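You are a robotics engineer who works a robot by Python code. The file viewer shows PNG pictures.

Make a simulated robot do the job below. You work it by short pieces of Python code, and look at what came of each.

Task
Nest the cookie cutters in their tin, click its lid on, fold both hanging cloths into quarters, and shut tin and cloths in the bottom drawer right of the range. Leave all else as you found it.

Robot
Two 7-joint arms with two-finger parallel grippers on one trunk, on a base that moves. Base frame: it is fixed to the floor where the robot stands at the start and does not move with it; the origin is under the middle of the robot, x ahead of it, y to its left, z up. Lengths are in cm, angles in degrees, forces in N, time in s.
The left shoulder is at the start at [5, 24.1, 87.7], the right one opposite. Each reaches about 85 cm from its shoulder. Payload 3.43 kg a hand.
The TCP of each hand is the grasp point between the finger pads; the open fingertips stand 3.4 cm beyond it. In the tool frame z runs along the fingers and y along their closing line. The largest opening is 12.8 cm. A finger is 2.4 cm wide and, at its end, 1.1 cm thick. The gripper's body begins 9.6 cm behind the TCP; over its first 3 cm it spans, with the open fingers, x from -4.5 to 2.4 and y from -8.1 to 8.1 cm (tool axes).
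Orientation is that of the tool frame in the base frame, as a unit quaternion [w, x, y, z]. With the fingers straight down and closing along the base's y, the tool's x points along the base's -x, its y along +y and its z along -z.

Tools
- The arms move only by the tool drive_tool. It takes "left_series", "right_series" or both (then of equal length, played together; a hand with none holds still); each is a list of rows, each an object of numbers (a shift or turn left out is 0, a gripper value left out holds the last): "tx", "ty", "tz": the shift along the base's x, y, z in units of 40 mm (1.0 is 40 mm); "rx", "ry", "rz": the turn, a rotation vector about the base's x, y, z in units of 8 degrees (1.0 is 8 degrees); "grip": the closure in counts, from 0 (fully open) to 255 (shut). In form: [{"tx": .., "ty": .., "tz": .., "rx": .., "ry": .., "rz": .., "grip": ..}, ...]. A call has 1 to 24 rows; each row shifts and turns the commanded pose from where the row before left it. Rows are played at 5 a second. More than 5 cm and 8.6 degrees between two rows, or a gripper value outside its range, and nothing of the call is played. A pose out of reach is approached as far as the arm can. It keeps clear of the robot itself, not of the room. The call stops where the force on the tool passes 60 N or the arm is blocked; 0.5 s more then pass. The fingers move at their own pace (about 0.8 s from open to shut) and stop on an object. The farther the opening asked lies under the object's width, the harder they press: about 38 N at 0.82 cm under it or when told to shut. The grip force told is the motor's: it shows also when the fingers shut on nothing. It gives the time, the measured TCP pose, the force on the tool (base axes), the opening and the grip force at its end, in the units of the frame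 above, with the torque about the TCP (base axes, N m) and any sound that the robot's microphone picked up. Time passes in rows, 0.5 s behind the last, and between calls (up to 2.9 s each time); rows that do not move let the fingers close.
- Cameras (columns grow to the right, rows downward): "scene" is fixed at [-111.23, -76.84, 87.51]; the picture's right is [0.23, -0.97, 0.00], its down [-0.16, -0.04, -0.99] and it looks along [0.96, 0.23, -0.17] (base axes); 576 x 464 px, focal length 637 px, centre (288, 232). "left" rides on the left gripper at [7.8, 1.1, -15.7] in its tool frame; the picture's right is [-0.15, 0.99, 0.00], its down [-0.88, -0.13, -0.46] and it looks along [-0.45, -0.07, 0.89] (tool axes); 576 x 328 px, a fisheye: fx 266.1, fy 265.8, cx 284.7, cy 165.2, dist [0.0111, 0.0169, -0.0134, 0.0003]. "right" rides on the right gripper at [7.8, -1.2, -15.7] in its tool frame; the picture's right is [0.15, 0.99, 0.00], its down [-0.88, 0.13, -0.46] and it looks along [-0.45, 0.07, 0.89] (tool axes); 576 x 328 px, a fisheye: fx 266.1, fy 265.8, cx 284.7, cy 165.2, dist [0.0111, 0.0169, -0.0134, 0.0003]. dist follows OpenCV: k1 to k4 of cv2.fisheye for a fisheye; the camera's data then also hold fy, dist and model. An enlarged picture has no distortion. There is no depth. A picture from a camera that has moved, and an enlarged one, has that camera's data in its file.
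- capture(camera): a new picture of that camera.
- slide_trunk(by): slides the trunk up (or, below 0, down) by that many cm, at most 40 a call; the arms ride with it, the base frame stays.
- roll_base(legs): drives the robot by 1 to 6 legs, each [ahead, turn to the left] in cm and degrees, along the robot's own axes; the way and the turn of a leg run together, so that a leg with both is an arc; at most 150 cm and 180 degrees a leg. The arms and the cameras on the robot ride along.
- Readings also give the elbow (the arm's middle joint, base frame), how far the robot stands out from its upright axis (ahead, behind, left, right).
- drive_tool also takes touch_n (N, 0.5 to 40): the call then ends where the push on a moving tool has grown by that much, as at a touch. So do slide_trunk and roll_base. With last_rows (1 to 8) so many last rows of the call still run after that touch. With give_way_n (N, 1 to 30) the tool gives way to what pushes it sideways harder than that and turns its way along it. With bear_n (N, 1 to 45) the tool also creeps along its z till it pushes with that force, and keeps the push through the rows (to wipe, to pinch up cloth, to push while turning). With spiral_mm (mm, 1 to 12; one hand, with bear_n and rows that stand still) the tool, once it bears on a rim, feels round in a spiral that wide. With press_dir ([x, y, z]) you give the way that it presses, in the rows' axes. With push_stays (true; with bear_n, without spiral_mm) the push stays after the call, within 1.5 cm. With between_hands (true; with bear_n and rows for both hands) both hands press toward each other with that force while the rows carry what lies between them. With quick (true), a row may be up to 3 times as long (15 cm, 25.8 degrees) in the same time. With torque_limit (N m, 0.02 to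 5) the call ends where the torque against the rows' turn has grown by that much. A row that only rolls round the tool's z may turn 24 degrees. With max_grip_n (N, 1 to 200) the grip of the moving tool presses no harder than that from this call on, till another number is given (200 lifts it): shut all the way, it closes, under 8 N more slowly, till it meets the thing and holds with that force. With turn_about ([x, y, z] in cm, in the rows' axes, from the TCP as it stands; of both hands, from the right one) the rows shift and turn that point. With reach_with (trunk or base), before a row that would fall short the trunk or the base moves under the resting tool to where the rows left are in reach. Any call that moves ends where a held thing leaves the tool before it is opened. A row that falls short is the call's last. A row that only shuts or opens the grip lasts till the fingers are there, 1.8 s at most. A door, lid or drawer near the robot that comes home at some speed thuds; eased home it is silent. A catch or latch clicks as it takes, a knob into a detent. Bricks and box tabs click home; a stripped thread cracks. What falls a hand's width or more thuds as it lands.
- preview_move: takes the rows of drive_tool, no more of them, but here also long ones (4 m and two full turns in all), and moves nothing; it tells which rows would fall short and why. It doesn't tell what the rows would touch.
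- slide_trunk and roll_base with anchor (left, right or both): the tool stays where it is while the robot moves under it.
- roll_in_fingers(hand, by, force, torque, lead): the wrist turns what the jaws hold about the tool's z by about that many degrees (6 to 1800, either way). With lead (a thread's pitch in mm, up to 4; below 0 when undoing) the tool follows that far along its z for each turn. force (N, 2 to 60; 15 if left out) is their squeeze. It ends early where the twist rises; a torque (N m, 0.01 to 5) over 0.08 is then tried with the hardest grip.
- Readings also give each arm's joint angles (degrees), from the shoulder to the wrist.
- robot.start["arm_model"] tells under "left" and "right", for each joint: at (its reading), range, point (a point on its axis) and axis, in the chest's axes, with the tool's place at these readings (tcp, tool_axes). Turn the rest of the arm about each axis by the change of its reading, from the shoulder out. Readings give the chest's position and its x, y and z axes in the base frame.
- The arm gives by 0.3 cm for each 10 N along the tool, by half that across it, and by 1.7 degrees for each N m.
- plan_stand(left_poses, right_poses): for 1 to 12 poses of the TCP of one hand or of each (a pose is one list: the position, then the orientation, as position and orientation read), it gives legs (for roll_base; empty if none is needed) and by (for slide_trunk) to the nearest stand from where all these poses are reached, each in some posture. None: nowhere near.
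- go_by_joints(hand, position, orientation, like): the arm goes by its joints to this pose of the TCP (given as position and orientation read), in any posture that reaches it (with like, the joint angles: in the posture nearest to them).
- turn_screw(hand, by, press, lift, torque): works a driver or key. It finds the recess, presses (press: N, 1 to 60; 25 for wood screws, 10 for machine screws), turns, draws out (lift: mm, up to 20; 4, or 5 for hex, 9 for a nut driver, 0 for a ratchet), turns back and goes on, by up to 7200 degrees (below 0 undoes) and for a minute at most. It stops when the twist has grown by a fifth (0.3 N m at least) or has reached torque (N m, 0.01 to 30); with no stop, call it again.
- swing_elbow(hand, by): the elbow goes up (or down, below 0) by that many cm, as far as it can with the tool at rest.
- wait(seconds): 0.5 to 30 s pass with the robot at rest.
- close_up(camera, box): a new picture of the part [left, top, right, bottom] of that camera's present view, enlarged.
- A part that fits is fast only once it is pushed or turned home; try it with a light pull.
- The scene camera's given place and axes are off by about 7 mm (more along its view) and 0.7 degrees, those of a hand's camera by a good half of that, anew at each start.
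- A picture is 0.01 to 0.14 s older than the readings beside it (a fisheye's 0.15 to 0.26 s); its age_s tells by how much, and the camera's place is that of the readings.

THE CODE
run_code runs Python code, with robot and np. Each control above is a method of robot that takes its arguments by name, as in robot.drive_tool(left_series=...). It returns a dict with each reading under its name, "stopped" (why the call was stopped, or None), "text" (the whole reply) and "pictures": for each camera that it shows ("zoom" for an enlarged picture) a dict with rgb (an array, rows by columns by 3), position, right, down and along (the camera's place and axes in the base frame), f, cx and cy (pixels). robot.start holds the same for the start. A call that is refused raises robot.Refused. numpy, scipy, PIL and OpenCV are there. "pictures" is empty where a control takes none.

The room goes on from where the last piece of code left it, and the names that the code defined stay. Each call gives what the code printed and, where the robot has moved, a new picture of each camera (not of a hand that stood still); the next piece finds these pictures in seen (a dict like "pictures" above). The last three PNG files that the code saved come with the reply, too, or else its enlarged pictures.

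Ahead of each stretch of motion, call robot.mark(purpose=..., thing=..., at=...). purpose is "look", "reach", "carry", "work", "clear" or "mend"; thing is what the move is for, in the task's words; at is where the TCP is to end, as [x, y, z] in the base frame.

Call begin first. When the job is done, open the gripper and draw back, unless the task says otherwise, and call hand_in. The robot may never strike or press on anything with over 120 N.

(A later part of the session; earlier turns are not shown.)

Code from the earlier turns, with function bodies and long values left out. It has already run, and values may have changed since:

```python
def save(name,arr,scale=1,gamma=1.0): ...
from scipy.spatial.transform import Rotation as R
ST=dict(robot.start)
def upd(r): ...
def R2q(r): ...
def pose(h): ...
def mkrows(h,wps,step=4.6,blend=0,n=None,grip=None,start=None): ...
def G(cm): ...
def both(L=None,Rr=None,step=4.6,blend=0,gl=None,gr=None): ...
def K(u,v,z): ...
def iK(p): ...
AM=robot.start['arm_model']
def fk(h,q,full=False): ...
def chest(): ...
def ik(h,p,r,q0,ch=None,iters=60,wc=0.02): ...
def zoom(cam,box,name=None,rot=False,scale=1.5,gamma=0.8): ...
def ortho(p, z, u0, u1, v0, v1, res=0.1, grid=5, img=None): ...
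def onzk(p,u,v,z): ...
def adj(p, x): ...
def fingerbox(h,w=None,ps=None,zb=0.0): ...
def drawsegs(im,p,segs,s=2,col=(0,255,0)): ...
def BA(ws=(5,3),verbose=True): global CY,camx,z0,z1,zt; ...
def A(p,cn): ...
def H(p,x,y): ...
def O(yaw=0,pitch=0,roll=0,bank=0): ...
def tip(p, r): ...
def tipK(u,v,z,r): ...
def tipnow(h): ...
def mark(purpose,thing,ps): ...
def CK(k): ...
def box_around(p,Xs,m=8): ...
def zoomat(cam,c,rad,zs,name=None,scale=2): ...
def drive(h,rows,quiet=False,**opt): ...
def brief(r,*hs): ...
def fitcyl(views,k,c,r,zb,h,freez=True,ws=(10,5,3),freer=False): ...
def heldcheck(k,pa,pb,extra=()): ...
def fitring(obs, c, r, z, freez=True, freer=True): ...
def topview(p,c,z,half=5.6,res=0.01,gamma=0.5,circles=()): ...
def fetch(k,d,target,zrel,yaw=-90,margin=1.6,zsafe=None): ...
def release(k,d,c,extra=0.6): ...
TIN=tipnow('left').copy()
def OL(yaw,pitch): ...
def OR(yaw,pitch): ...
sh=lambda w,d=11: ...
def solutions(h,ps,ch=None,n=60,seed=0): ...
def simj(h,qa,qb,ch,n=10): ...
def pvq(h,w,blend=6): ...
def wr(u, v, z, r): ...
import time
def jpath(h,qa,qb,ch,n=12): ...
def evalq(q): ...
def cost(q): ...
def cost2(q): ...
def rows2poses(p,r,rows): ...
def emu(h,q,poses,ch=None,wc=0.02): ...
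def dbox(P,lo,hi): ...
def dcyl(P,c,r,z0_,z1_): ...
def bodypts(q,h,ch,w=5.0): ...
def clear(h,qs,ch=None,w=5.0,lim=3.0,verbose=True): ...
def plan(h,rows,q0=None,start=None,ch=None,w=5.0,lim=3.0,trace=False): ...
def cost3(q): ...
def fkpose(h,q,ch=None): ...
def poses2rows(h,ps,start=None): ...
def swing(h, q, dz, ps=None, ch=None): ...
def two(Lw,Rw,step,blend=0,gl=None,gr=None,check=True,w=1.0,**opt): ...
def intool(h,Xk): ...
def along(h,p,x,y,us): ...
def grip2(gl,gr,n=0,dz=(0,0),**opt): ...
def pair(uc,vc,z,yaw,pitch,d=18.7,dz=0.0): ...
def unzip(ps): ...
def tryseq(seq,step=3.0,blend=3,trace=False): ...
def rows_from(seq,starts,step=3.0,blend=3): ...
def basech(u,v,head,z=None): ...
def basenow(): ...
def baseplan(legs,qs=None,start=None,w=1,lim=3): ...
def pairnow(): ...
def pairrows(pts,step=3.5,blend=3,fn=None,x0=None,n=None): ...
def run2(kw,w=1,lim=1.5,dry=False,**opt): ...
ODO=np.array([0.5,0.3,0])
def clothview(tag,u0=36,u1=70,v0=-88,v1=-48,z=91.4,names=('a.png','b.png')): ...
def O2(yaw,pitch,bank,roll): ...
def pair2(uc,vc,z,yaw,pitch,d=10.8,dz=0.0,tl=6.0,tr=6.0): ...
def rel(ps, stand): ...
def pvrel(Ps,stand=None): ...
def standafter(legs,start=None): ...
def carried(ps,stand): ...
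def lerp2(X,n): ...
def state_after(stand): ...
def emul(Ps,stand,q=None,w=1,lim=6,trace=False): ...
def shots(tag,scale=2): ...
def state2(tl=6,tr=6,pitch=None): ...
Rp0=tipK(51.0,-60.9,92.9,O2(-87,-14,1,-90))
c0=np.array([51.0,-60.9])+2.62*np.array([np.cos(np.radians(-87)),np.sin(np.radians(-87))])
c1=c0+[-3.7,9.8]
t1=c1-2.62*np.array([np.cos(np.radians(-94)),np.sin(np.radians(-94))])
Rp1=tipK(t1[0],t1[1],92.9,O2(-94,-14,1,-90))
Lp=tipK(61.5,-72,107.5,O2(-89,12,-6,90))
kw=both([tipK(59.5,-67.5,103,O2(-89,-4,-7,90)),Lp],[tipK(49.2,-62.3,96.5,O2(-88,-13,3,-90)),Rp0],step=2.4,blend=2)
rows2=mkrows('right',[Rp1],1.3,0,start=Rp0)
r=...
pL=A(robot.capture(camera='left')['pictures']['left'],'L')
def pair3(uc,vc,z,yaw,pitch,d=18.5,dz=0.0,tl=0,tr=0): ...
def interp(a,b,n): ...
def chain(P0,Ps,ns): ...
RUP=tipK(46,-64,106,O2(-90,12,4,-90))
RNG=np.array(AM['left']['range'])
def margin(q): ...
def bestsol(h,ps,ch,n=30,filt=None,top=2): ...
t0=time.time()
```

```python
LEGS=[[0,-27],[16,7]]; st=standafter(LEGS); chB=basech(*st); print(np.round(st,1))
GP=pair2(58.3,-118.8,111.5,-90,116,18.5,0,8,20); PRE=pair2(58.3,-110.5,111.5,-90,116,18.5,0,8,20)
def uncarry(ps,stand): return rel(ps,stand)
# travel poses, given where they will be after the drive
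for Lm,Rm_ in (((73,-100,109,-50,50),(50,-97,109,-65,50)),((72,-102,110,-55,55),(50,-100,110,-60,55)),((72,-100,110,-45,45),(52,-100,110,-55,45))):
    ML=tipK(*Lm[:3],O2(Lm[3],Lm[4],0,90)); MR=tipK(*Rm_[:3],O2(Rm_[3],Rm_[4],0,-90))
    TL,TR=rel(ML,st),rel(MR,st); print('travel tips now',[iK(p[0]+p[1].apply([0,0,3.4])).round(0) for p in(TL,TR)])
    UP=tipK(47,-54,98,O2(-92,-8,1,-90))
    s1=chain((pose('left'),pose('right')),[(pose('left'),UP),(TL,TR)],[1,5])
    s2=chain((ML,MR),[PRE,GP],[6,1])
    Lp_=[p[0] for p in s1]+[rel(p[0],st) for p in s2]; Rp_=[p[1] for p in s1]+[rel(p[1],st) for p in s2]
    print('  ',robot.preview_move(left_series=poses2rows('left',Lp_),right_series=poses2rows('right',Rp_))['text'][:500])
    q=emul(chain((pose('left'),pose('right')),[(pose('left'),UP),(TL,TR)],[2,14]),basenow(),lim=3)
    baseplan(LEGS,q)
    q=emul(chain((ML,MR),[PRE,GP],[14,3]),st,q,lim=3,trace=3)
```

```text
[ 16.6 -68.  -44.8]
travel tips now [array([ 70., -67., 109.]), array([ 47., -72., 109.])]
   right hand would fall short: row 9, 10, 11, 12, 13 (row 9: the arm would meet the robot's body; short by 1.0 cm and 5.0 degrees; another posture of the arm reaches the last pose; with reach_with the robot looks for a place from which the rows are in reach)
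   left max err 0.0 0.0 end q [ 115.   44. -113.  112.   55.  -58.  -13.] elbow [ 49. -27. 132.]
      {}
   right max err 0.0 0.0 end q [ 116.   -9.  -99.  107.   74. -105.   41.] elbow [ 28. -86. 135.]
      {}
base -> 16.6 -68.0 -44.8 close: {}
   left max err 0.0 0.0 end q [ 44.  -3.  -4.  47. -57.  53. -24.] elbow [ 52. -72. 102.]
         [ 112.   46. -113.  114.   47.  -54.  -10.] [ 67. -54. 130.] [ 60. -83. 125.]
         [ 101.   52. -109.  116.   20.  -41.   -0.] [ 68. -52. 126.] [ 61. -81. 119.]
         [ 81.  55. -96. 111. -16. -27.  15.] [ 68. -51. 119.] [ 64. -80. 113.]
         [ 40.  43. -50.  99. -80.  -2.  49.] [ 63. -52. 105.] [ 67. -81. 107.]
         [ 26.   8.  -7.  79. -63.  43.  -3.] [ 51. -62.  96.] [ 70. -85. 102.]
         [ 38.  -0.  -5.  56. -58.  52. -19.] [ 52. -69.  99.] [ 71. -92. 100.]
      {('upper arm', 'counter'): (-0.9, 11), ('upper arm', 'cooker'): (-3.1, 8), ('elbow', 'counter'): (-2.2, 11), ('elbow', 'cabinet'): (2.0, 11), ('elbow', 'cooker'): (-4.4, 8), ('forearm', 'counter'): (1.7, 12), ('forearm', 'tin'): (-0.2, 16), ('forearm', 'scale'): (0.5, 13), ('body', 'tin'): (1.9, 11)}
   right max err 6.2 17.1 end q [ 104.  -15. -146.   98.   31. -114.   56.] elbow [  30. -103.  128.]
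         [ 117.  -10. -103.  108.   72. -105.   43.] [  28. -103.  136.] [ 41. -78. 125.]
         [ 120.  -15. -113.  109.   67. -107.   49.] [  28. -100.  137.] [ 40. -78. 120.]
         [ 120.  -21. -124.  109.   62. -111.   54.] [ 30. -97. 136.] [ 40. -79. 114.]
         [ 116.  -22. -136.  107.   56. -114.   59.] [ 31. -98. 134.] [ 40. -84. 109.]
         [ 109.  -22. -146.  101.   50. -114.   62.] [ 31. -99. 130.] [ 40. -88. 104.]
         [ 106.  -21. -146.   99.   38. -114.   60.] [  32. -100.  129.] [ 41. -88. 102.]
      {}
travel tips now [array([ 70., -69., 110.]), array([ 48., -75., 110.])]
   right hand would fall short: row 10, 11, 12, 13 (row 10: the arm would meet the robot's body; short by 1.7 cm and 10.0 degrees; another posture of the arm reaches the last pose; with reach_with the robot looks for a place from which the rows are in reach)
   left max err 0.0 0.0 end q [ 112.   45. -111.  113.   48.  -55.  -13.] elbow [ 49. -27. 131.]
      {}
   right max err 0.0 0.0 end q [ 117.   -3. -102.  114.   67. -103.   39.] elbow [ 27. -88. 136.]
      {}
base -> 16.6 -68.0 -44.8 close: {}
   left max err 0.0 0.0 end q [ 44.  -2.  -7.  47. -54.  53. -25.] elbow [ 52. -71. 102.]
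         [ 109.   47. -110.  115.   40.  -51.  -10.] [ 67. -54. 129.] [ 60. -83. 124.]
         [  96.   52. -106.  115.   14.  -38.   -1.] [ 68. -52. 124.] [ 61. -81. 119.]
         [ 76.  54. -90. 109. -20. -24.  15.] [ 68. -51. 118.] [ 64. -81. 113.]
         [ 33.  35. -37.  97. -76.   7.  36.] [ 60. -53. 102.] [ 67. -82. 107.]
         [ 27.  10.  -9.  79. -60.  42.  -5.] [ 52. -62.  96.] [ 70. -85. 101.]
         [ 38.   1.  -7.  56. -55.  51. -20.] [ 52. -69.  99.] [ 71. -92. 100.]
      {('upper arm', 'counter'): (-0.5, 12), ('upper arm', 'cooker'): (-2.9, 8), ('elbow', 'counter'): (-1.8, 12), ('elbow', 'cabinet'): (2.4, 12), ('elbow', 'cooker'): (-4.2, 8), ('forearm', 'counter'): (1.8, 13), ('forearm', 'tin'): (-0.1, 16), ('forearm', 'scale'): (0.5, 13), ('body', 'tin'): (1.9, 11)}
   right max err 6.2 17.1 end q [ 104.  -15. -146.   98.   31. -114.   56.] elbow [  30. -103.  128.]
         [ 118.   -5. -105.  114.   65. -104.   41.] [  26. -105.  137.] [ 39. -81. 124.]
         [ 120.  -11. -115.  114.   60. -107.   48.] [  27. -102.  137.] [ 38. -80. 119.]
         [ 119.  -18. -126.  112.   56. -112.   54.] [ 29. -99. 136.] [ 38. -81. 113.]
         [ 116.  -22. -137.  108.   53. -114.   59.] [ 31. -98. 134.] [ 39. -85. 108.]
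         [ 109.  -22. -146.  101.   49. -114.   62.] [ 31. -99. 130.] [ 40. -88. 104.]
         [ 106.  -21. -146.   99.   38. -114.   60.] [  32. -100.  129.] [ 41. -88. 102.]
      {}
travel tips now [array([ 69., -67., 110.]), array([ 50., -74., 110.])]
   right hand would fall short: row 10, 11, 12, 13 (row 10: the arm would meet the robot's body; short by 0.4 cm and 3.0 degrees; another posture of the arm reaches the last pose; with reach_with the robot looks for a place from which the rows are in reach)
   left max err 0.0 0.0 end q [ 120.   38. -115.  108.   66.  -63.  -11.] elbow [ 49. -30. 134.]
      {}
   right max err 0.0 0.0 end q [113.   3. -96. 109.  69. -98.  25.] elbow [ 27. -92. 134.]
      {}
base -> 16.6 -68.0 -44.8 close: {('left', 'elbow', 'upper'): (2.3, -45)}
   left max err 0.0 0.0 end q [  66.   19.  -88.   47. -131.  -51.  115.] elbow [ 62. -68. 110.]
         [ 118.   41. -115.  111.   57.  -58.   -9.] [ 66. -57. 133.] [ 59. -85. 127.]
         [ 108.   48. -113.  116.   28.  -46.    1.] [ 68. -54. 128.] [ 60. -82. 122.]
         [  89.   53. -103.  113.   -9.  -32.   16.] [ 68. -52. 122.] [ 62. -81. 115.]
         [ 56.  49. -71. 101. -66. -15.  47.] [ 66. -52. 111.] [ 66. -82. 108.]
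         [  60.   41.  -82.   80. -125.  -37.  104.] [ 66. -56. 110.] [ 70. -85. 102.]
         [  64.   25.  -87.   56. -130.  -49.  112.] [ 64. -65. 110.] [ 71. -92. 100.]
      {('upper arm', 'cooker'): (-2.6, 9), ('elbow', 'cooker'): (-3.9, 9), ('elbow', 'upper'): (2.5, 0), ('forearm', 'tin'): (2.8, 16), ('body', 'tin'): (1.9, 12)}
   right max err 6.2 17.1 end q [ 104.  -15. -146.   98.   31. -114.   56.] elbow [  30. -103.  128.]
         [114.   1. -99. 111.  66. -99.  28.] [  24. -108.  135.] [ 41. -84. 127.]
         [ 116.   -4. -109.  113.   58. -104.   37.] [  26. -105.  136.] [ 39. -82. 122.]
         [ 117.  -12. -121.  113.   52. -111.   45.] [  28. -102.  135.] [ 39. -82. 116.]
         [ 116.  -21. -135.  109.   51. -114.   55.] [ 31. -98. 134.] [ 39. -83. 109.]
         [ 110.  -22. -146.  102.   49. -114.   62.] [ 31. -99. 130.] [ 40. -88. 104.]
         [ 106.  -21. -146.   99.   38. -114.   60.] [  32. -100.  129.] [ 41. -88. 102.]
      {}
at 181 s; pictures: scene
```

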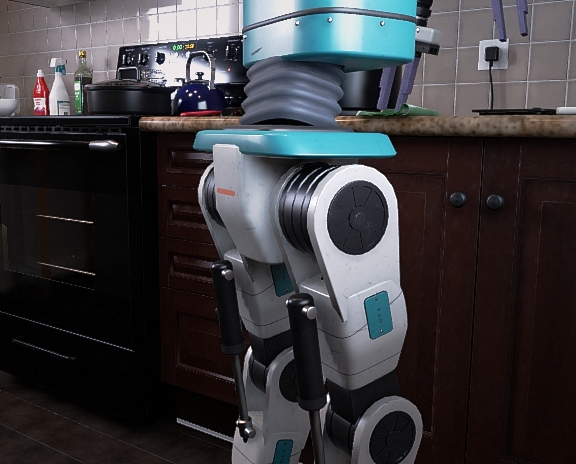

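```python
def tipof(ps): return iK(ps[0]+ps[1].apply([0,0,3.4]))
def jtrace(h,q0,q1,ch,n=16,show=True,w=3.4):
    qs=[np.array(q0)+(np.array(q1)-np.array(q0))*t for t in np.linspace(0,1,n+1)]
    ps=[fkpose(h,q,ch) for q in qs]
    if show:
        for q,p in list(zip(qs,ps))[::max(1,n//6)]:
            pts=fk(h,q,True)[2]@ch[1].T+ch[0]; print('     ',q.round(0),'tip',tipof(p).round(0),'elb',iK(pts[3]).round(0),'wr',iK(pts[5]).round(0))
        clear(h,qs,ch,w,5)
    return qs,ps
LEGS=[[0,-29],[17.5,10]]; st=standafter(LEGS); chB=basech(*st); print(np.round(st,1))
PRE=pair2(58.3,-109.5,113.5,-90,114,18.5,0,8,20)
qLpre,e1,e2,pts=ik('left',*PRE[0],[85,30,-118,70,70,55,-68],chB,wc=0.003); print(qLpre.round(0),e1,iK(pts[3]).round(0))
qRpre,e1,e2,pts=ik('right',*PRE[1],[35,12,-62,97,-75,-82,-18],chB,wc=0.003); print(qRpre.round(0),e1,iK(pts[3]).round(0))
print('left at B'); qs,ps=jtrace('left',ST['left_joint angles'],qLpre,chB,18)
o=emu('left',ST['left_joint angles'],ps[1:],chB,0.003); print('  emu',[ (x[0].round(0).tolist(),iK(x[3][3]).round(0).tolist()) for x in o[2::5]])
UP=tipK(47,-55,99,O2(-92,-6,1,-90)); qUP=ik('right',*UP,ST['right_joint angles'],wc=0.003)[0]
print('right now'); qs,ps=jtrace('right',qUP,qRpre,chest(),18)
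o=emu('right',qUP,ps[1:],chest(),0.003); print('  emu',[ (x[0].round(0).tolist(),iK(x[3][3]).round(0).tolist()) for x in o[2::5]])
```

```text
[ 17.5 -69.2 -43.8]
[  79.   40. -111.   81.   72.   53.  -81.] 1.2642728141001304e-05 [ 68. -59. 117.]
[ 26.   4. -67. 104. -87. -91. -30.] 6.861169129998764e-05 [  14. -100.   95.]
left at B
      [ 110.   21. -104.   63.  120.  -83. -115.] tip [  65. -102.  107.] elb [ 64. -68. 132.] wr [ 69. -98. 134.]
      [ 105.   24. -105.   66.  112.  -61. -109.] tip [  70. -109.  104.] elb [ 66. -67. 129.] wr [ 71. -97. 128.]
      [  99.   27. -106.   69.  104.  -38. -104.] tip [  73. -114.  103.] elb [ 67. -66. 127.] wr [ 72. -95. 123.]
      [  94.   30. -108.   72.   96.  -15.  -98.] tip [  75. -117.  105.] elb [ 67. -64. 124.] wr [ 72. -93. 117.]
      [  89.   33. -109.   75.   88.    8.  -92.] tip [  75. -117.  107.] elb [ 68. -63. 122.] wr [ 73. -91. 112.]
      [  84.   37. -110.   78.   80.   31.  -87.] tip [  72. -115.  110.] elb [ 68. -61. 119.] wr [ 72. -88. 107.]
      [  79.   40. -111.   81.   72.   53.  -81.] tip [  68. -110.  114.] elb [ 68. -59. 117.] wr [ 71. -85. 103.]
   left close: {('elbow', 'cooker'): (4.8, 18), ('elbow', 'upper'): (4.7, 0), ('forearm', 'upper'): (2.2, 0), ('wrist', 'upper'): (3.0, 0), ('body', 'tin'): (3.3, 18), ('fingers', 'wall'): (4.8, 10)}
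  emu [([104.0, 24.0, -104.0, 66.0, 111.0, -61.0, -109.0], [66.0, -67.0, 129.0]), ([94.0, 30.0, -104.0, 71.0, 96.0, -24.0, -99.0], [67.0, -65.0, 124.0]), ([85.0, 35.0, -105.0, 76.0, 82.0, 13.0, -89.0], [68.0, -62.0, 120.0]), ([75.0, 41.0, -104.0, 81.0, 68.0, 50.0, -80.0], [68.0, -58.0, 116.0])]
right now
      [ 86. -15. -80.  74.  85. -94.  65.] tip [ 47. -55.  99.] elb [ 31. -83. 121.] wr [ 46. -58. 126.]
      [ 76. -12. -78.  79.  56. -93.  49.] tip [ 54. -60.  96.] elb [ 30. -85. 116.] wr [ 46. -59. 121.]
      [ 66.  -9. -76.  84.  28. -93.  34.] tip [ 60. -65.  96.] elb [ 29. -86. 111.] wr [ 44. -61. 117.]
      [ 56.  -6. -74.  89.  -1. -92.  18.] tip [ 63. -71.  98.] elb [ 26. -86. 106.] wr [ 42. -62. 113.]
      [ 46.  -2. -72.  94. -30. -92.   2.] tip [ 62. -76. 102.] elb [ 22. -87. 102.] wr [ 39. -63. 109.]
      [ 36.   1. -70.  99. -58. -91. -14.] tip [ 57. -81. 108.] elb [ 18. -87.  98.] wr [ 36. -64. 106.]
      [ 26.   4. -67. 104. -87. -91. -30.] tip [ 49. -84. 114.] elb [ 13. -86.  95.] wr [ 33. -65. 103.]
   right close: {('fingers', 'counter'): (3.0, 6), ('fingers', 'scale'): (1.8, 8)}
  emu [([87.0, -11.0, -89.0, 79.0, 70.0, -83.0, 55.0], [31.0, -86.0, 121.0]), ([92.0, -7.0, -107.0, 87.0, 42.0, -78.0, 54.0], [30.0, -88.0, 123.0]), ([98.0, -9.0, -124.0, 96.0, 24.0, -100.0, 54.0], [31.0, -87.0, 126.0]), ([113.0, -22.0, -146.0, 105.0, 55.0, -114.0, 66.0], [30.0, -80.0, 132.0])]
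at 181 s; pictures: none, as the robot has not moved
```

```python
LEGS=[[0,-29],[16.5,9]]; st=standafter(LEGS); chB=basech(*st); print(np.round(st,1))
PRE=pair2(58.3,-109.5,113.5,-90,114,18.5,0,8,22)
PRH=pair2(58.3,-109.5,117,-90,110,18.5,0,8,22)
qLpre=ik('left',*PRE[0],[88,36,-124,78,80,60,-80],chB,wc=0.003)[0]
qRpre,e1,e2,pts=ik('right',*PRH[1],[35,12,-62,97,-75,-82,-18],chB,wc=0.003); print(qRpre.round(0),e1,iK(pts[3]).round(0))
UP=tipK(47.2,-53.5,97,O2(-93,-10,1,-90)); UP2=tipK(45,-76,109,O2(-85,8,6,-90)); LT=tipK(64,-68,104,O2(-85,18,-2,90))
kw=both([LT],[UP,UP2],step=4.2,blend=4); print(len(kw['left_series']))
qL1,_=plan('left',kw['left_series'],w=3.2,lim=5); qR1,_=plan('right',kw['right_series'],w=3.2,lim=3); print(robot.preview_move(**kw)['text'][:300])
print('right by joints'); qs,ps=jtrace('right',qR1,qRpre,chest(),18)
baseplan(LEGS,{'left':qL1,'right':qRpre},w=3.4,lim=5)
print('left at B'); qs,ps=jtrace('left',qL1,qLpre,chB,18)
```

```text
[ 16.7 -68.6 -44.8]
[ 29.   1. -65. 109. -80. -89. -37.] 7.364539420417582e-05 [  15. -100.   96.]
9
left 9 rows; max err 0.0 0.0 end q [ 106.   34. -103.   78.  112.  -73. -110.] elbow [ 51. -33. 130.]
   left close: {}
right 9 rows; max err 0.0 0.0 end q [  98.   12.  -76.   95.   90. -108.   53.] elbow [ 26. -97. 127.]
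   right close: {('fingers', 'counter'): (1.9, 0)}
every row is in reach
right by joints
      [  98.   12.  -76.   95.   90. -108.   53.] tip [ 45. -76. 109.] elb [ 26. -97. 127.] wr [ 42. -73. 136.]
      [  87.   10.  -74.   97.   62. -105.   38.] tip [ 53. -78. 105.] elb [ 27. -96. 121.] wr [ 42. -72. 130.]
      [  75.    8.  -72.  100.   33. -102.   23.] tip [ 58. -79. 104.] elb [ 27. -95. 115.] wr [ 42. -70. 124.]
      [ 64.   7. -70. 102.   5. -99.   8.] tip [ 61. -80. 106.] elb [ 25. -93. 110.] wr [ 40. -69. 119.]
      [ 52.   5. -69. 105. -23. -95.  -7.] tip [ 61. -81. 109.] elb [ 23. -91. 104.] wr [ 38. -68. 115.]
      [ 41.   3. -67. 107. -51. -92. -22.] tip [ 57. -82. 113.] elb [ 19. -89. 100.] wr [ 36. -66. 111.]
      [ 29.   1. -65. 109. -80. -89. -37.] tip [ 50. -83. 117.] elb [ 15. -86.  96.] wr [ 33. -65. 108.]
   right close: {}
base -> 16.7 -68.6 -44.8 close: {('left', 'fingers', 'tin'): (4.9, -51), ('left', 'elbow', 'upper'): (4.7, -45)}
left at B
      [ 106.   34. -103.   78.  112.  -73. -110.] tip [  67. -100.  104.] elb [ 67. -62. 130.] wr [ 70. -92. 130.]
      [ 103.   35. -106.   78.  106.  -51. -105.] tip [  71. -106.  102.] elb [ 67. -62. 128.] wr [ 71. -92. 125.]
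      [  99.   36. -108.   78.  100.  -29. -100.] tip [  73. -111.  103.] elb [ 67. -62. 126.] wr [ 72. -91. 120.]
      [  95.   36. -111.   78.   94.   -8.  -95.] tip [  74. -114.  105.] elb [ 68. -61. 124.] wr [ 72. -90. 116.]
      [  91.   37. -113.   79.   89.   14.  -91.] tip [  74. -115.  108.] elb [ 68. -61. 122.] wr [ 72. -89. 111.]
      [  87.   38. -115.   79.   83.   36.  -86.] tip [  71. -114.  111.] elb [ 68. -60. 120.] wr [ 72. -87. 107.]
      [  83.   39. -118.   79.   77.   57.  -81.] tip [  68. -110.  114.] elb [ 68. -60. 119.] wr [ 71. -85. 103.]
   left close: {('elbow', 'upper'): (4.7, 0), ('body', 'tin'): (3.3, 18)}
at 181 s; pictures: scene
```

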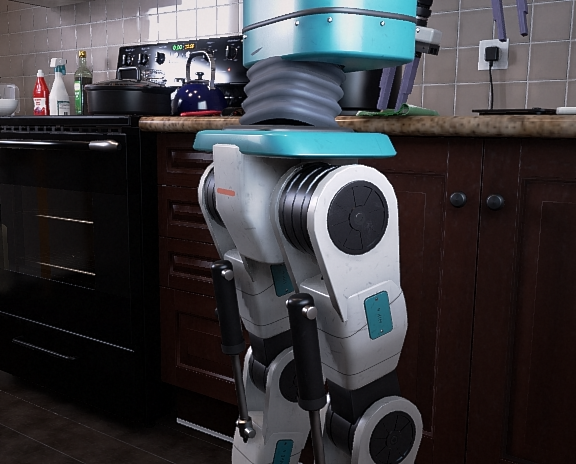

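```python
mark('reach','blue cloth',PRE[1])
kw['right_series'][2]['grip']=G(3.4); kw['left_series'][2]['grip']=G(3.4)
for h in('left','right'): kw[h+'_series'][2].pop('grip')
r=run2(kw,lim=1)
tg=rel(PRH[1],st)
qs,ps=jtrace('right',ST['right_joint angles'],qRpre,chest(),18)
ok=r is not None and min(tipof(p)[2] for p in ps)>101
if ok:
    try:
        r=upd(robot.go_by_joints(hand='right',position=[float(x) for x in tg[0]],orientation=[float(x) for x in R2q(tg[1])],like=[float(x) for x in qRpre])); brief(r)
    except robot.Refused as e: print('refused',e)
baseplan(LEGS,w=3.4,lim=5)
```

```text
left 9 rows; max err 0.0 0.0 end q [ 106.   34. -103.   78.  112.  -73. -110.] elbow [ 51. -33. 130.]
   left close: {}
right 9 rows; max err 0.0 0.0 end q [  98.   12.  -76.   95.   90. -108.   53.] elbow [ 26. -97. 127.]
   right close: {}
  -> every row is in reach
t 183.6 stopped: None {}
  left tip [ 64.04 -67.92 104.04] F [2.5, 0.5, -0.2] T [-0.07, 0.27, 0.0] open 3.2 gf 0.0 elb [ 50. -33. 131.] j [109, 34, -108, 78, 115, -71, -110]
  right tip [ 44.96 -75.89 108.77] F [1.0, 0.7, 0.5] T [-0.14, 0.1, -0.02] open 3.17 gf 0.1 elb [ 25. -97. 130.] j [104, 13, -83, 95, 96, -102, 53]
   {'stops so far': 1}
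      [ 104.   13.  -83.   95.   96. -102.   53.] tip [ 45. -76. 109.] elb [ 25. -97. 130.] wr [ 42. -73. 135.]
      [ 92.  11. -80.  98.  66. -99.  38.] tip [ 53. -77. 105.] elb [ 27. -97. 124.] wr [ 42. -71. 129.]
      [ 79.   9. -77. 100.  37. -97.  23.] tip [ 59. -78. 104.] elb [ 27. -96. 117.] wr [ 41. -70. 124.]
      [ 67.   7. -74. 102.   8. -95.   8.] tip [ 62. -78. 106.] elb [ 26. -94. 111.] wr [ 40. -69. 119.]
      [ 54.   5. -71. 105. -21. -93.  -7.] tip [ 62. -79. 109.] elb [ 23. -92. 105.] wr [ 38. -67. 115.]
      [ 42.   3. -68. 107. -50. -91. -22.] tip [ 58. -81. 113.] elb [ 20. -89. 100.] wr [ 36. -66. 111.]
      [ 29.   1. -65. 109. -80. -89. -37.] tip [ 50. -83. 117.] elb [ 15. -86.  96.] wr [ 33. -65. 108.]
   right close: {}
refused it found no way there; nothing moved
base -> 16.7 -68.6 -44.8 close: {('left', 'fingers', 'tin'): (4.9, -52), ('right', 'elbow', 'rail'): (-3.4, -45), ('right', 'upper arm', 'rail'): (-2.1, -45), ('right', 'elbow', 'wall'): (2.8, -45), ('left', 'elbow', 'upper'): (4.1, -45), ('right', 'forearm', 'rail'): (3.8, -45), ('right', 'upper arm', 'wall'): (4.1, -45)}
at 184 s; pictures: scene, right, left
```

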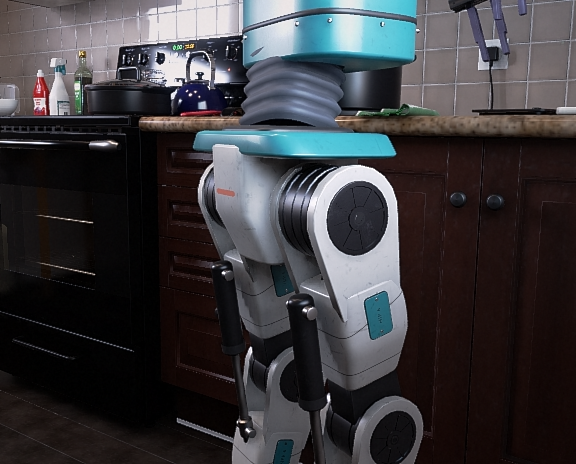

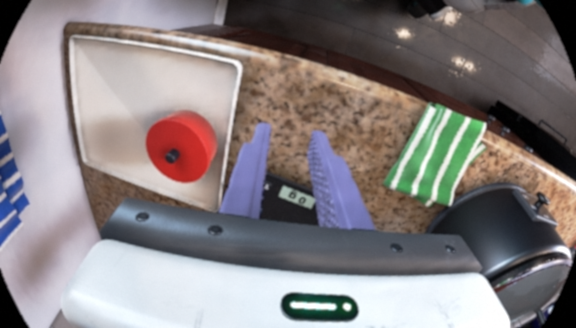

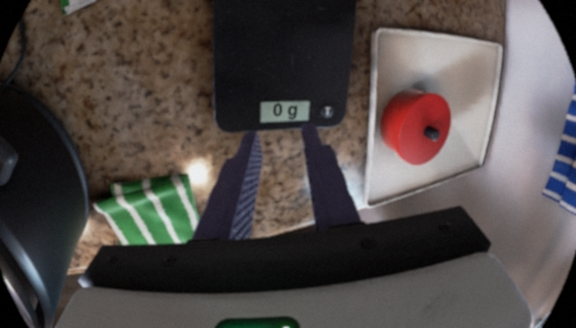

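```python
def jstats(h,q0,q1,ch=None):
    ch=ch or chest(); qs,ps=jtrace(h,q0,q1,ch,24,False); P_=np.array([p[0] for p in ps])
    a,b=P_[0],P_[-1]; dv=b-a; tt=np.clip((P_-a)@dv/(dv@dv),0,1); dev=np.linalg.norm(P_-a-tt[:,None]*dv,axis=1).max()
    oth='left' if h=='right' else 'right'; B=bodypts(ST[oth+'_joint angles'],oth,ch,3.2); dm=1e9
    for q in qs:
        for k1,(X1,r1) in bodypts(q,h,ch,3.2).items():
            for k2,(X2,r2) in B.items(): dm=min(dm,np.linalg.norm(X1[:,None]-X2[None],axis=2).min()-r1-r2)
    return round(min(a[2],b[2])-P_[:,2].min(),1),round(dev,1),round(dm,1)
q0=ST['right_joint angles']
for (u,v,z,pt,toe) in((49,-109.5,117,110,22),(49,-109.5,121,110,22),(47,-110,121,108,22),(46,-110,119,110,25),(45,-110,122,110,28),(47,-110,124,112,22)):
    ps=tipK(u,v,z,O2(-90,pt,toe,-90))
    for seed in([35,12,-62,97,-75,-82,-18],[48,18,-70,100,-60,-95,-15]):
        q,e1,e2,pts=ik('right',*ps,seed,chB,wc=0.0)
        print((u,v,z,pt,toe),q.round(0),iK(pts[3]).round(0),jstats('right',q0,q))
print(robot.preview_move(right_series=poses2rows('right',[tg]))['text'])
```

```text
(49, -109.5, 117, 110, 22) [ 32.   3. -67. 110. -78. -92. -37.] [  16. -101.   97.] (np.float64(5.5), np.float64(14.0), np.float64(5.7))
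(49, -109.5, 117, 110, 22) [  46.    7.  -79.  110.  -67. -106.  -32.] [  18. -106.  101.] (np.float64(4.9), np.float64(12.1), np.float64(7.2))
(49, -109.5, 121, 110, 22) [ 35.   0. -65. 113. -75. -92. -43.] [  18. -101.   98.] (np.float64(4.2), np.float64(14.0), np.float64(4.5))
(49, -109.5, 121, 110, 22) [  50.    6.  -76.  113.  -64. -107.  -38.] [  20. -107.  103.] (np.float64(3.6), np.float64(12.4), np.float64(6.9))
(47, -110, 121, 108, 22) [ 34.   2. -64. 118. -74. -93. -45.] [  16. -101.   97.] (np.float64(4.4), np.float64(13.5), np.float64(4.7))
(47, -110, 121, 108, 22) [  49.    8.  -76.  118.  -64. -109.  -39.] [  18. -107.  102.] (np.float64(3.6), np.float64(12.2), np.float64(7.7))
(46, -110, 119, 110, 25) [ 30.   8. -66. 121. -75. -90. -42.] [  13. -102.   96.] (np.float64(5.5), np.float64(13.5), np.float64(6.0))
(46, -110, 119, 110, 25) [  46.   13.  -78.  121.  -65. -106.  -37.] [  16. -108.  101.] (np.float64(4.7), np.float64(12.7), np.float64(8.6))
(45, -110, 122, 110, 28) [ 32.   9. -64. 128. -70. -90. -49.] [  13. -103.   97.] (np.float64(4.8), np.float64(12.1), np.float64(5.5))
(45, -110, 122, 110, 28) [  48.   15.  -76.  128.  -61. -105.  -42.] [  15. -110.  103.] (np.float64(3.9), np.float64(11.6), np.float64(9.0))
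(47, -110, 124, 112, 22) [ 36.   2. -63. 119. -74. -92. -48.] [  17. -102.   98.] (np.float64(3.6), np.float64(13.6), np.float64(4.4))
(47, -110, 124, 112, 22) [  52.    8.  -75.  119.  -64. -107.  -42.] [  19. -108.  104.] (np.float64(2.9), np.float64(12.3), np.float64(7.7))
right hand would fall short: row 1 (row 1: the arm would meet the robot's body; short by 1.9 cm and 27.0 degrees; another posture of the arm reaches the last pose; with reach_with the robot looks for a place from which the rows are in reach)
at 184 s; pictures: scene
```

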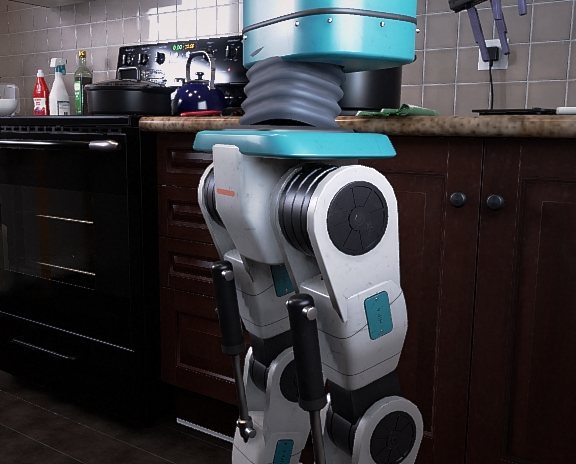

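```python
ps=tipK(48,-110,121,O2(-90,109,22,-90)); qRpre=ik('right',*ps,[42,5,-70,115,-69,-100,-41],chB,wc=0.0)[0]; print(qRpre.round(0),jstats('right',q0,qRpre))
tg=rel(ps,st)
try:
    r=upd(robot.go_by_joints(hand='right',position=[float(x) for x in tg[0]],orientation=[float(x) for x in R2q(tg[1])],like=[float(x) for x in qRpre])); brief(r)
except robot.Refused as e: print('refused',e)
baseplan(LEGS,w=3.4,lim=6)
```

```text
[  42.    5.  -70.  115.  -69. -100.  -41.] (np.float64(3.9), np.float64(13.0), np.float64(6.7))
refused it found no way there; nothing moved
base -> 16.7 -68.6 -44.8 close: {('left', 'fingers', 'tin'): (4.9, -52), ('right', 'elbow', 'rail'): (-3.4, -45), ('right', 'upper arm', 'rail'): (-2.1, -45), ('right', 'elbow', 'wall'): (2.8, -45), ('left', 'elbow', 'upper'): (4.1, -45), ('right', 'forearm', 'rail'): (3.8, -45), ('left', 'forearm', 'upper'): (5.2, -45), ('right', 'upper arm', 'wall'): (4.1, -45), ('left', 'upper arm', 'upper'): (5.4, -45)}
at 184 s; pictures: scene
```

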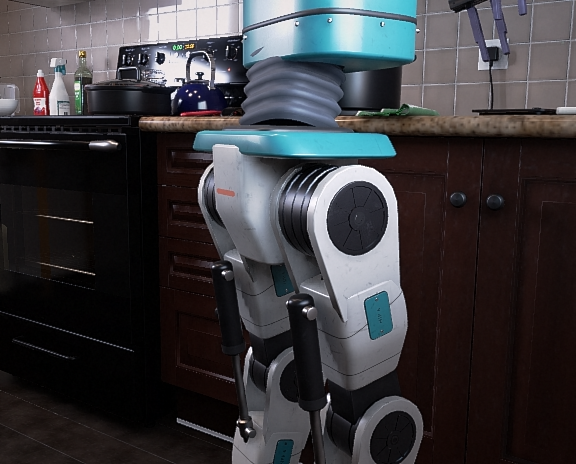

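```python
for (u,v,z,pt,toe) in((48,-110,121,109,22),(48,-111,121,105,30),(48,-111,121,105,38),(49,-112,120,100,35),(50,-111,121,105,42)):
    ps=tipK(u,v,z,O2(-90,pt,toe,-90))
    for seed in([20,0,-48,105,-85,-65,-35],[35,8,-58,110,-70,-70,-35]):
        q,e1,e2,pts=ik('right',*ps,seed,chB,wc=0.0)
        mids=[(np.array(q0)+(q-np.array(q0))*t)[5:].round(0).tolist() for t in(.33,.5,.67)]
        print((u,v,z,pt,toe),q.round(0),iK(pts[3]).round(0),[float(x) for x in jstats('right',q0,q)],mids)
# how far the wrist may bend: previews of forward-pointing poses by rows
for M in (tipK(54,-84,110,O2(-35,55,0,-90)),tipK(52,-86,114,O2(-40,75,0,-90)),tipK(50,-86,118,O2(-40,95,0,-90))):
    rows=mkrows('right',[M],4.4); print(len(rows),robot.preview_move(right_series=rows)['text'][:200]); plan('right',rows,w=3.2)
```

```text
(48, -110, 121, 109, 22) [ 18.  -9. -52. 115. -87. -72. -47.] [ 15. -92.  94.] [4.6, 16.5, 1.0] [[-92.0, 20.0], [-87.0, 3.0], [-82.0, -14.0]]
(48, -110, 121, 109, 22) [ 30.  -1. -60. 115. -78. -87. -45.] [ 16. -99.  96.] [4.4, 14.4, 2.9] [[-97.0, 20.0], [-94.0, 4.0], [-92.0, -13.0]]
(48, -111, 121, 105, 30) [ 15.  -7. -48. 124. -73. -67. -56.] [ 14. -92.  93.] [4.8, 16.2, 1.1] [[-90.0, 17.0], [-84.0, -2.0], [-78.0, -20.0]]
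(48, -111, 121, 105, 30) [ 28.   3. -57. 124. -66. -83. -50.] [  15. -100.   96.] [4.6, 13.3, 3.2] [[-95.0, 19.0], [-92.0, 1.0], [-89.0, -16.0]]
(48, -111, 121, 105, 38) [ 15.  -2. -45. 131. -60. -64. -62.] [ 12. -94.  93.] [4.9, 15.4, 0.9] [[-89.0, 15.0], [-83.0, -5.0], [-76.0, -24.0]]
(48, -111, 121, 105, 38) [ 27.   8. -54. 131. -56. -78. -53.] [  12. -102.   96.] [4.8, 12.3, 3.9] [[-94.0, 18.0], [-90.0, -0.0], [-86.0, -18.0]]
(49, -112, 120, 100, 35) [ 16.  -7. -44. 127. -62. -66. -60.] [ 14. -92.  94.] [4.6, 16.3, 1.1] [[-90.0, 15.0], [-84.0, -4.0], [-78.0, -23.0]]
(49, -112, 120, 100, 35) [ 28.   4. -53. 127. -57. -81. -51.] [  14. -101.   96.] [4.4, 12.9, 3.6] [[-95.0, 18.0], [-91.0, 1.0], [-88.0, -17.0]]
(50, -111, 121, 105, 42) [ 17.  -2. -44. 130. -54. -62. -64.] [ 12. -95.  93.] [4.6, 15.6, 1.0] [[-88.0, 14.0], [-82.0, -6.0], [-75.0, -25.0]]
(50, -111, 121, 105, 42) [ 29.   9. -53. 130. -51. -75. -53.] [  12. -103.   96.] [4.5, 12.6, 3.4] [[-93.0, 18.0], [-88.0, -0.0], [-84.0, -18.0]]
11 every row is in reach
right 11 rows; max err 0.0 0.0 end q [ 115.   14. -108.  114.   56.  -89.   23.] elbow [ 23. -97. 135.]
   right close: {}
12 every row is in reach
right 12 rows; max err 0.0 0.0 end q [ 123.    5. -120.  121.   47. -100.   43.] elbow [ 24. -92. 139.]
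   right close: {}
15 every row is in reach
right 15 rows; max err 0.0 0.0 end q [ 129.   -9. -133.  125.   44. -111.   61.] elbow [ 25. -85. 141.]
   right close: {}
at 184 s; pictures: scene
```

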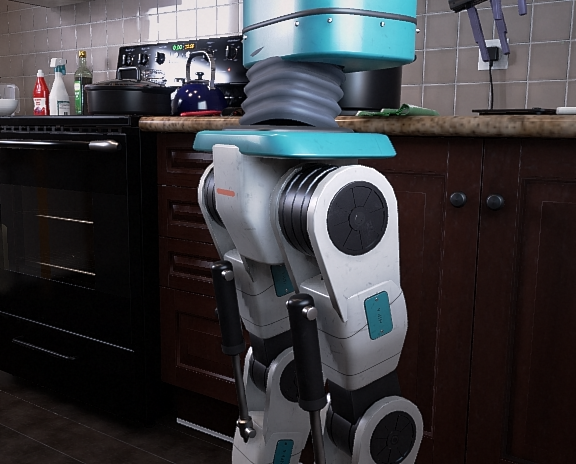

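```python
GP=pair2(58.3,-118.8,111.5,-90,115,18.5,0,8,22); PRE=pair2(58.3,-111,111.5,-90,115,18.5,0,8,22)
def O3(az,alpha,roll): return O(az,90+alpha,roll)
for (u,v,z,az,al) in((49,-109.5,116,-35,15),(51,-109.5,116,-40,15),(52,-109,116,-35,12),(50,-110,116,-48,15)):
    ps=tipK(u,v,z,O3(az,al,-90))
    for seed in([10,10,-40,125,-50,-45,-60],[22,18,-52,125,-50,-60,-55]):
        q,e1,e2,pts=ik('right',*ps,seed,chB,wc=0.0)
        mids=[(np.array(q0)+(q-np.array(q0))*t)[5:].round(0).tolist() for t in(.33,.5,.67)]
        print((u,v,z,az,al),q.round(0),iK(pts[3]).round(0),iK(pts[5]).round(0),[float(x) for x in jstats('right',q0,q)],mids)
        o=emu('right',q,interp(ps,PRE[1],8)+interp(PRE[1],GP[1],4),chB,0.003); print('      ->',o[7][0].round(0),o[-1][0].round(0),iK(o[-1][3][3]).round(0))
```

```text
(49, -109.5, 116, -35, 15) [  2.   8. -37. 132. -50. -38. -45.] [  3. -94.  92.] [ 28. -95. 109.] [5.6, 15.7, 2.9] [[-80.0, 20.0], [-70.0, 4.0], [-59.0, -13.0]]
      -> [   3.  -10.  -43.  101. -110.  -58.  -20.] [  10.   -4.  -35.  100. -102.  -53.  -18.] [ 10. -92.  92.]
(49, -109.5, 116, -35, 15) [ 13.  20. -47. 132. -54. -50. -31.] [   3. -101.   94.] [ 28. -95. 109.] [6.3, 13.6, 3.6] [[-85.0, 25.0], [-76.0, 11.0], [-67.0, -4.0]]
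      -> [ 13.  -1. -53. 101. -98. -71. -24.] [ 18.   5. -46. 100. -90. -66. -20.] [ 10. -98.  93.]
(51, -109.5, 116, -40, 15) [  4.   0. -39. 126. -60. -40. -44.] [  6. -91.  92.] [ 31. -93. 109.] [5.4, 17.3, 1.5] [[-81.0, 21.0], [-71.0, 4.0], [-60.0, -12.0]]
      -> [   5.   -8.  -44.  101. -108.  -60.  -21.] [  11.   -3.  -37.  100. -100.  -55.  -19.] [ 10. -93.  92.]
(51, -109.5, 116, -40, 15) [ 15.  12. -49. 126. -60. -55. -32.] [  6. -99.  93.] [ 31. -93. 109.] [6.1, 14.6, 2.2] [[-86.0, 25.0], [-78.0, 10.0], [-70.0, -4.0]]
      -> [ 15.   0. -55. 101. -96. -73. -24.] [ 19.   6. -47. 100. -89. -67. -20.] [ 10. -99.  94.]
(52, -109, 116, -35, 12) [  7.   4. -39. 129. -47. -43. -50.] [  7. -94.  92.] [ 30. -94. 110.] [5.4, 16.4, 2.2] [[-82.0, 19.0], [-72.0, 1.0], [-62.0, -16.0]]
      -> [   5.   -8.  -44.  101. -108.  -60.  -21.] [  11.   -3.  -37.  100. -100.  -55.  -19.] [ 10. -93.  92.]
(52, -109, 116, -35, 12) [ 17.  14. -48. 129. -49. -54. -37.] [   6. -101.   94.] [ 30. -94. 110.] [5.9, 13.9, 2.0] [[-86.0, 23.0], [-78.0, 8.0], [-69.0, -7.0]]
      -> [ 14.   0. -54. 101. -97. -73. -24.] [ 19.   6. -47. 100. -89. -67. -20.] [ 10. -98.  94.]
(50, -110, 116, -48, 15) [  2.  -6. -40. 124. -73. -43. -41.] [  8. -88.  92.] [ 33. -91. 109.] [5.5, 18.0, 1.1] [[-82.0, 22.0], [-72.0, 6.0], [-62.0, -10.0]]
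      -> [   6.   -7.  -45.  101. -106.  -62.  -22.] [ 12.  -2. -38. 100. -99. -56. -19.] [ 10. -93.  93.]
(50, -110, 116, -48, 15) [ 15.   7. -51. 124. -68. -61. -33.] [  8. -97.  93.] [ 33. -91. 109.] [6.2, 15.1, 2.0] [[-88.0, 24.0], [-81.0, 10.0], [-74.0, -5.0]]
      -> [ 15.   1. -56. 101. -95. -74. -24.] [ 20.   7. -48. 100. -88. -68. -20.] [ 10. -99.  94.]
at 184 s; pictures: none, as the robot has not moved
```

```python
done=False
for (u,v,z,az,al,seed) in((48,-110,122,-35,15,[18,22,-48,134,-50,-52,-35]),(47,-110.5,123,-33,15,[24,28,-52,135,-48,-58,-30]),(47,-110.5,124,-30,15,[12,15,-40,136,-45,-42,-45])):
    ps=tipK(u,v,z,O3(az,al,-90)); q,e1,e2,pts=ik('right',*ps,seed,chB,wc=0.0)
    print((u,v,z,az,al),q.round(0),round(e1,2),iK(pts[3]).round(0),iK(pts[5]).round(0),[float(x) for x in jstats('right',q0,q)])
    qs,pp=jtrace('right',q0,q,chest(),18,False); bad=clear('right',qs,chest(),3.2,3)
    if bad: continue
    tg=rel(ps,st)
    try:
        r=upd(robot.go_by_joints(hand='right',position=[float(x) for x in tg[0]],orientation=[float(x) for x in R2q(tg[1])],like=[float(x) for x in q])); brief(r); done=True; break
    except robot.Refused as e: print('refused',e)
baseplan(LEGS,w=3.4,lim=6)
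```

```text
(48, -110, 122, -35, 15) [ 22.  20. -46. 139. -40. -60. -41.] 0.0 [   6. -105.   96.] [ 27. -95. 115.] [4.7, 11.4, 4.3]
   right close: {}
refused it found no way there; nothing moved
(47, -110.5, 123, -33, 15) [ 28.  28. -48. 142. -36. -64. -35.] 0.0 [   4. -109.   99.] [ 25. -96. 116.] [4.3, 10.0, 6.9]
   right close: {}
refused it found no way there; nothing moved
(47, -110.5, 124, -30, 15) [ 19.  20. -35. 143. -26. -54. -51.] 0.0 [   5. -104.   95.] [ 24. -97. 117.] [3.8, 11.1, 3.5]
   right close: {}
refused it found no way there; nothing moved
base -> 16.7 -68.6 -44.8 close: {('left', 'fingers', 'tin'): (4.9, -52), ('right', 'elbow', 'rail'): (-3.4, -45), ('right', 'upper arm', 'rail'): (-2.1, -45), ('right', 'elbow', 'wall'): (2.8, -45), ('left', 'elbow', 'upper'): (4.1, -45), ('right', 'forearm', 'rail'): (3.8, -45), ('left', 'forearm', 'upper'): (5.2, -45), ('right', 'upper arm', 'wall'): (4.1, -45), ('left', 'upper arm', 'upper'): (5.4, -45)}
at 184 s; pictures: scene
```

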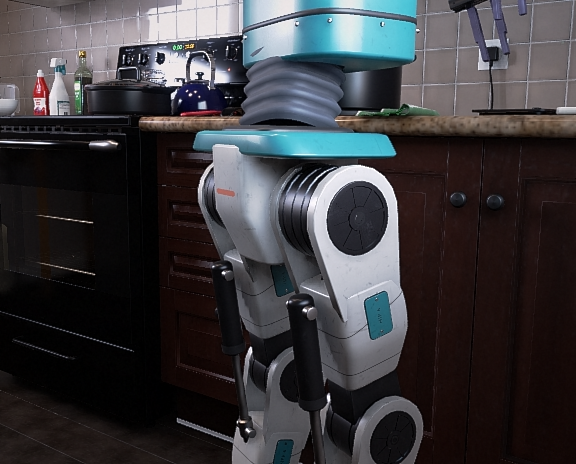

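```python
for (u,v,z,az,al) in((49,-109.5,116,-35,15),(50,-109.5,114,-32,10),(50,-110,112,-30,0),(52,-111,113,-40,5)):
    ps=tipK(u,v,z,O3(az,al,-90)); tg=rel(ps,st); print((u,v,z,az,al),tipof(tg).round(0))
    for via in([],[tipK(50,-86,107,O2(-25,40,0,-90))]):
        rows=mkrows('right',via+[tg],4.5,5); tx=robot.preview_move(right_series=rows)['text'][:120] if len(rows)<=24 else 'long'
        q,_=plan('right',rows,w=3.2); print('     ',tx)
```

```text
(49, -109.5, 116, -35, 15) [ 50. -83. 116.]
right 16 rows; max err 2.0 3.9 end q [ 119.   -1. -146.  132.   -1. -114.   62.] elbow [ 27. -90. 136.]
   right close: {}
      every row is in reach
right 19 rows; max err 0.0 0.0 end q [  97.   24. -128.  132.  -28. -108.   27.] elbow [  22. -102.  125.]
   right close: {}
      every row is in reach
(50, -109.5, 114, -32, 10) [ 51. -83. 114.]
right 16 rows; max err 0.8 1.3 end q [ 117.    5. -146.  133.   -6. -109.   57.] elbow [ 26. -93. 135.]
   right close: {}
      every row is in reach
right 18 rows; max err 0.0 0.0 end q [  95.   27. -126.  133.  -27. -100.   26.] elbow [  21. -104.  124.]
   right close: {}
      every row is in reach
(50, -110, 112, -30, 0) [ 51. -84. 112.]
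right 15 rows; max err 0.0 0.0 end q [ 116.   18. -141.  136.   -8.  -95.   47.] elbow [ 22. -99. 134.]
   right close: {}
      every row is in reach
right 17 rows; max err 0.0 0.0 end q [  95.   34. -121.  136.  -18.  -90.   22.] elbow [  18. -106.  124.]
   right close: {}
      every row is in reach
(52, -111, 113, -40, 5) [ 54. -84. 113.]
right 15 rows; max err 0.0 0.0 end q [ 118.    1. -142.  127.   10. -105.   57.] elbow [ 26. -91. 136.]
   right close: {}
      every row is in reach
right 18 rows; max err 0.0 0.0 end q [  99.   19. -124.  127.  -10. -105.   29.] elbow [  24. -100.  126.]
   right close: {}
      every row is in reach
at 184 s; pictures: scene
```

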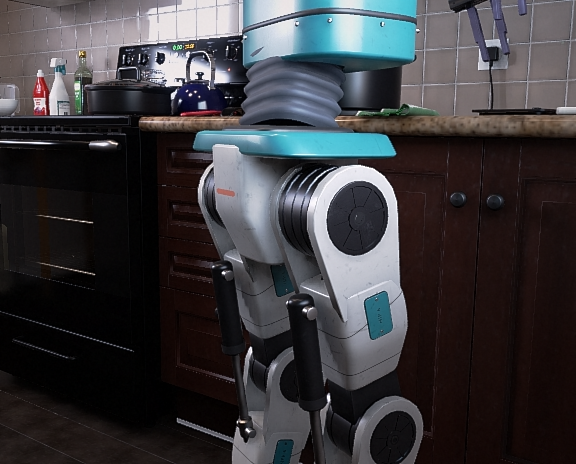

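```python
for (u,v,z,yaw,pt) in((50,-84,107,-8,62),(51,-84,109,-12,75),(51,-84,111,-10,85)):
    V=tipK(u,v,z,O(yaw,pt,-90)); rows=mkrows('right',[tipK(49,-82,107,O(-35,35,-90)),V],4.5,5); print((u,v,z,yaw,pt),robot.preview_move(right_series=rows)['text'][:100])
    q,_=plan('right',rows,w=3.2); z0_=iK(chest()[1]@fk('right',q,True)[2][3]+chest()[0])[2]
    for zt_ in(115,105,96):
        qq=swing('right',q,zt_-z0_,V); print('     swing',zt_,qq.round(0))
    VB=carried(V,st); o=emu('right',qq,interp(VB,PRE[1],10)+interp(PRE[1],GP[1],4),chB,0.003); print('      ->',o[4][0].round(0),o[9][0].round(0),o[-1][0].round(0),iK(o[-1][3][3]).round(0)); clear('right',[x[0] for x in o],chB,3.4,4)
```

```text
(50, -84, 107, -8, 62) every row is in reach
right 14 rows; max err 0.0 0.0 end q [ 105.   40. -111.  137.   24.  -72.    9.] elbow [  15. -107.  128.]
   right close: {('elbow', 'rail'): (2.4, 13)}
     swing 115 [ 71.  42. -78. 137.  20. -82. -15.]
     swing 105 [ 47.  33. -54. 137.  14. -89. -36.]
     swing 96 [ 38.  27. -45. 137.  11. -91. -46.]
      -> [ 34.  19. -67. 128. -42. -91. -37.] [ 34.  10. -75. 101. -78. -95. -23.] [ 36.  17. -69. 100. -73. -88. -17.] [  11. -107.   99.]
   right close: {('upper arm', 'sill'): (1.2, 0), ('elbow', 'sill'): (-0.1, 0), ('fingers', 'wall'): (2.9, 13)}
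(51, -84, 109, -12, 75) every row is in reach
right 15 rows; max err 0.0 0.0 end q [ 105.   32. -120.  137.    6.  -84.   23.] elbow [  18. -105.  128.]
   right close: {}
     swing 115 [ 73.  39. -89. 137.  -1. -86.  -4.]
     swing 105 [ 47.  35. -65. 137.  -7. -84. -26.]
     swing 96 [ 37.  29. -55. 137.  -9. -83. -36.]
      -> [ 34.  19. -69. 125. -51. -88. -31.] [ 34.   9. -75. 101. -79. -95. -23.] [ 36.  17. -68. 100. -73. -87. -17.] [  11. -107.   99.]
   right close: {('upper arm', 'sill'): (1.3, 0), ('elbow', 'sill'): (-0.0, 0), ('fingers', 'wall'): (2.9, 13)}
(51, -84, 111, -10, 85) every row is in reach
right 16 rows; max err 0.0 0.0 end q [ 104.   32. -126.  138.   -9.  -88.   28.] elbow [  18. -105.  128.]
   right close: {}
     swing 115 [ 73.  42. -96. 138. -17. -82.   1.]
     swing 105 [ 45.  39. -68. 138. -20. -75. -20.]
     swing 96 [ 36.  35. -59. 138. -20. -72. -28.]
      -> [ 32.  21. -69. 124. -56. -83. -28.] [ 32.   9. -73. 101. -81. -93. -24.] [ 34.  16. -66. 100. -75. -85. -17.] [  11. -107.   98.]
   right close: {('upper arm', 'sill'): (0.7, 0), ('elbow', 'sill'): (-0.6, 0), ('fingers', 'wall'): (2.9, 13)}
at 184 s; pictures: scene
```

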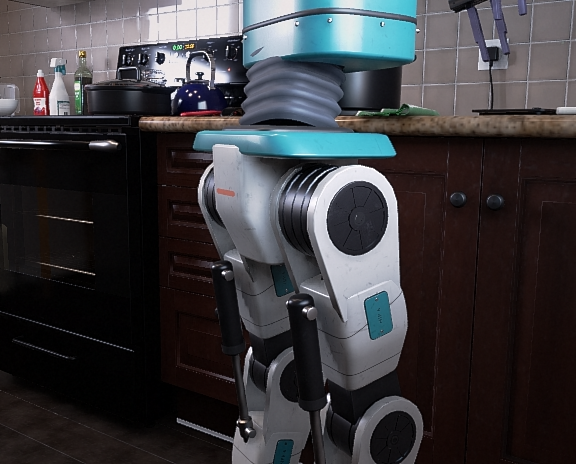

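```python
V=tipK(52,-83,110.5,O(-11,82,-90)); rows=mkrows('right',[tipK(50,-81.5,107,O(-35,36,-90)),V],4.6,5)
tx=robot.preview_move(right_series=rows)['text']; print(tx[:100]); q,_=plan('right',rows,w=3.2,lim=5)
if 'every row' in tx:
    r=drive('right',rows)
    q=np.array(ST['right_joint angles']); qs=[]
    for k in range(8):
        q=swing('right',q,-5); qs.append(q); print(q.round(0),iK(chest()[1]@fk('right',q,True)[2][3]+chest()[0]).round(0))
    clear('right',qs,None,3.2,6)
```

```text
every row is in reach
right 16 rows; max err 0.0 0.0 end q [ 105.   28. -124.  136.   -2.  -88.   28.] elbow [  20. -103.  129.]
   right close: {}
t 187.3 stopped: None {}
  right tip [ 52.   -83.05 110.45] F [0.2, -2.6, 1.4] T [0.04, 0.09, 0.48] open 3.17 gf 0.0 elb [  19. -104.  128.] j [103, 30, -123, 136, -3, -88, 26]
   {'stops so far': 1}
[  92.   34. -113.  136.   -7.  -87.   16.] [  18. -106.  123.]
[  81.   37. -101.  136.  -10.  -85.    6.] [  16. -106.  118.]
[ 69.  38. -89. 136. -13. -83.  -4.] [  15. -106.  113.]
[ 56.  37. -77. 136. -15. -81. -14.] [  13. -105.  108.]
[ 43.  33. -65. 136. -17. -78. -25.] [  11. -102.  104.]
[ 30.  27. -53. 136. -19. -74. -38.] [  9. -98.  99.]
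[ 16.  14. -39. 136. -19. -67. -57.] [  7. -90.  94.]
[  5.  -3. -29. 136. -17. -61. -79.] [  6. -80.  92.]
   right close: {('upper arm', 'rail'): (5.6, 0), ('elbow', 'rail'): (4.3, 0)}
at 187 s; pictures: scene, right
```

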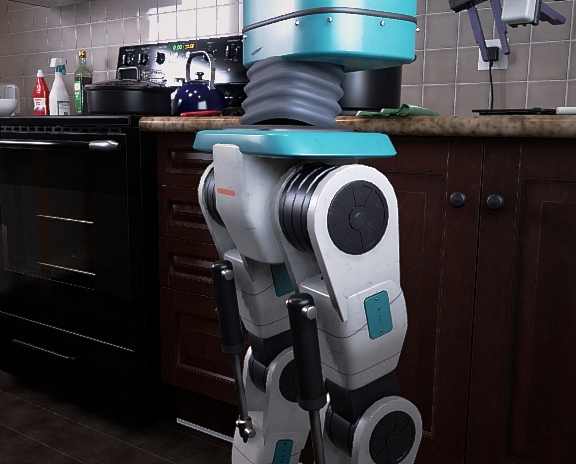

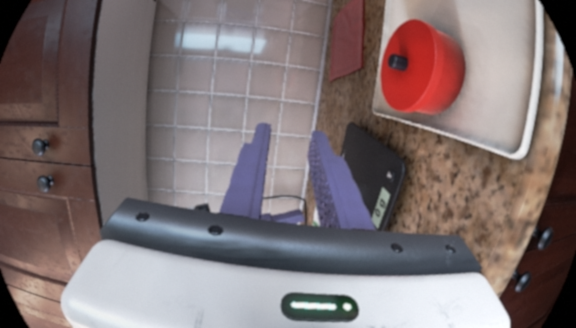

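```python
r=upd(robot.swing_elbow(hand='right',by=-33)); brief(r); print(r['text'][:300]); print(chest()[0])
baseplan(LEGS,w=3.4,lim=6)
```

```text
t 189.9 stopped: None {}
  left tip [ 64.05 -67.99 104.02] F [2.1, -1.3, 0.8] T [0.2, 0.19, -0.15] open 3.2 gf 0.2 elb [ 50. -33. 131.] j [109, 33, -108, 78, 115, -70, -110]
  right tip [ 52.07 -83.09 110.5 ] F [1.0, -2.0, -0.4] T [-0.05, -0.05, 0.29] open 3.17 gf 0.1 elb [  8. -93.  95.] j [21, 18, -44, 136, -19, -70, -51]
   {'stops so far': 1}
clock: 189.9
left_position: [36.43, -85.2, 107.25]
left_orientation: [0.152, 0.978, -0.135, -0.039]
left_ft_force: [2.1, -1.3, 0.8]
left_ft_torque: [0.2, 0.19, -0.15]
left_opening: 3.2
left_grip_force: 0.2
left_joint angles: [109.3, 33.4, -108.0, 77.8, 115.2, -70.5, -110.5]
left_elbow: [35.6, -48.6,
[-14.12 -54.62 122.55]
base -> 16.7 -68.6 -44.8 close: {('left', 'fingers', 'tin'): (5.0, -52), ('left', 'elbow', 'upper'): (4.0, -45), ('left', 'upper arm', 'upper'): (5.3, -45), ('left', 'forearm', 'upper'): (5.2, -45)}
at 190 s; pictures: scene
```

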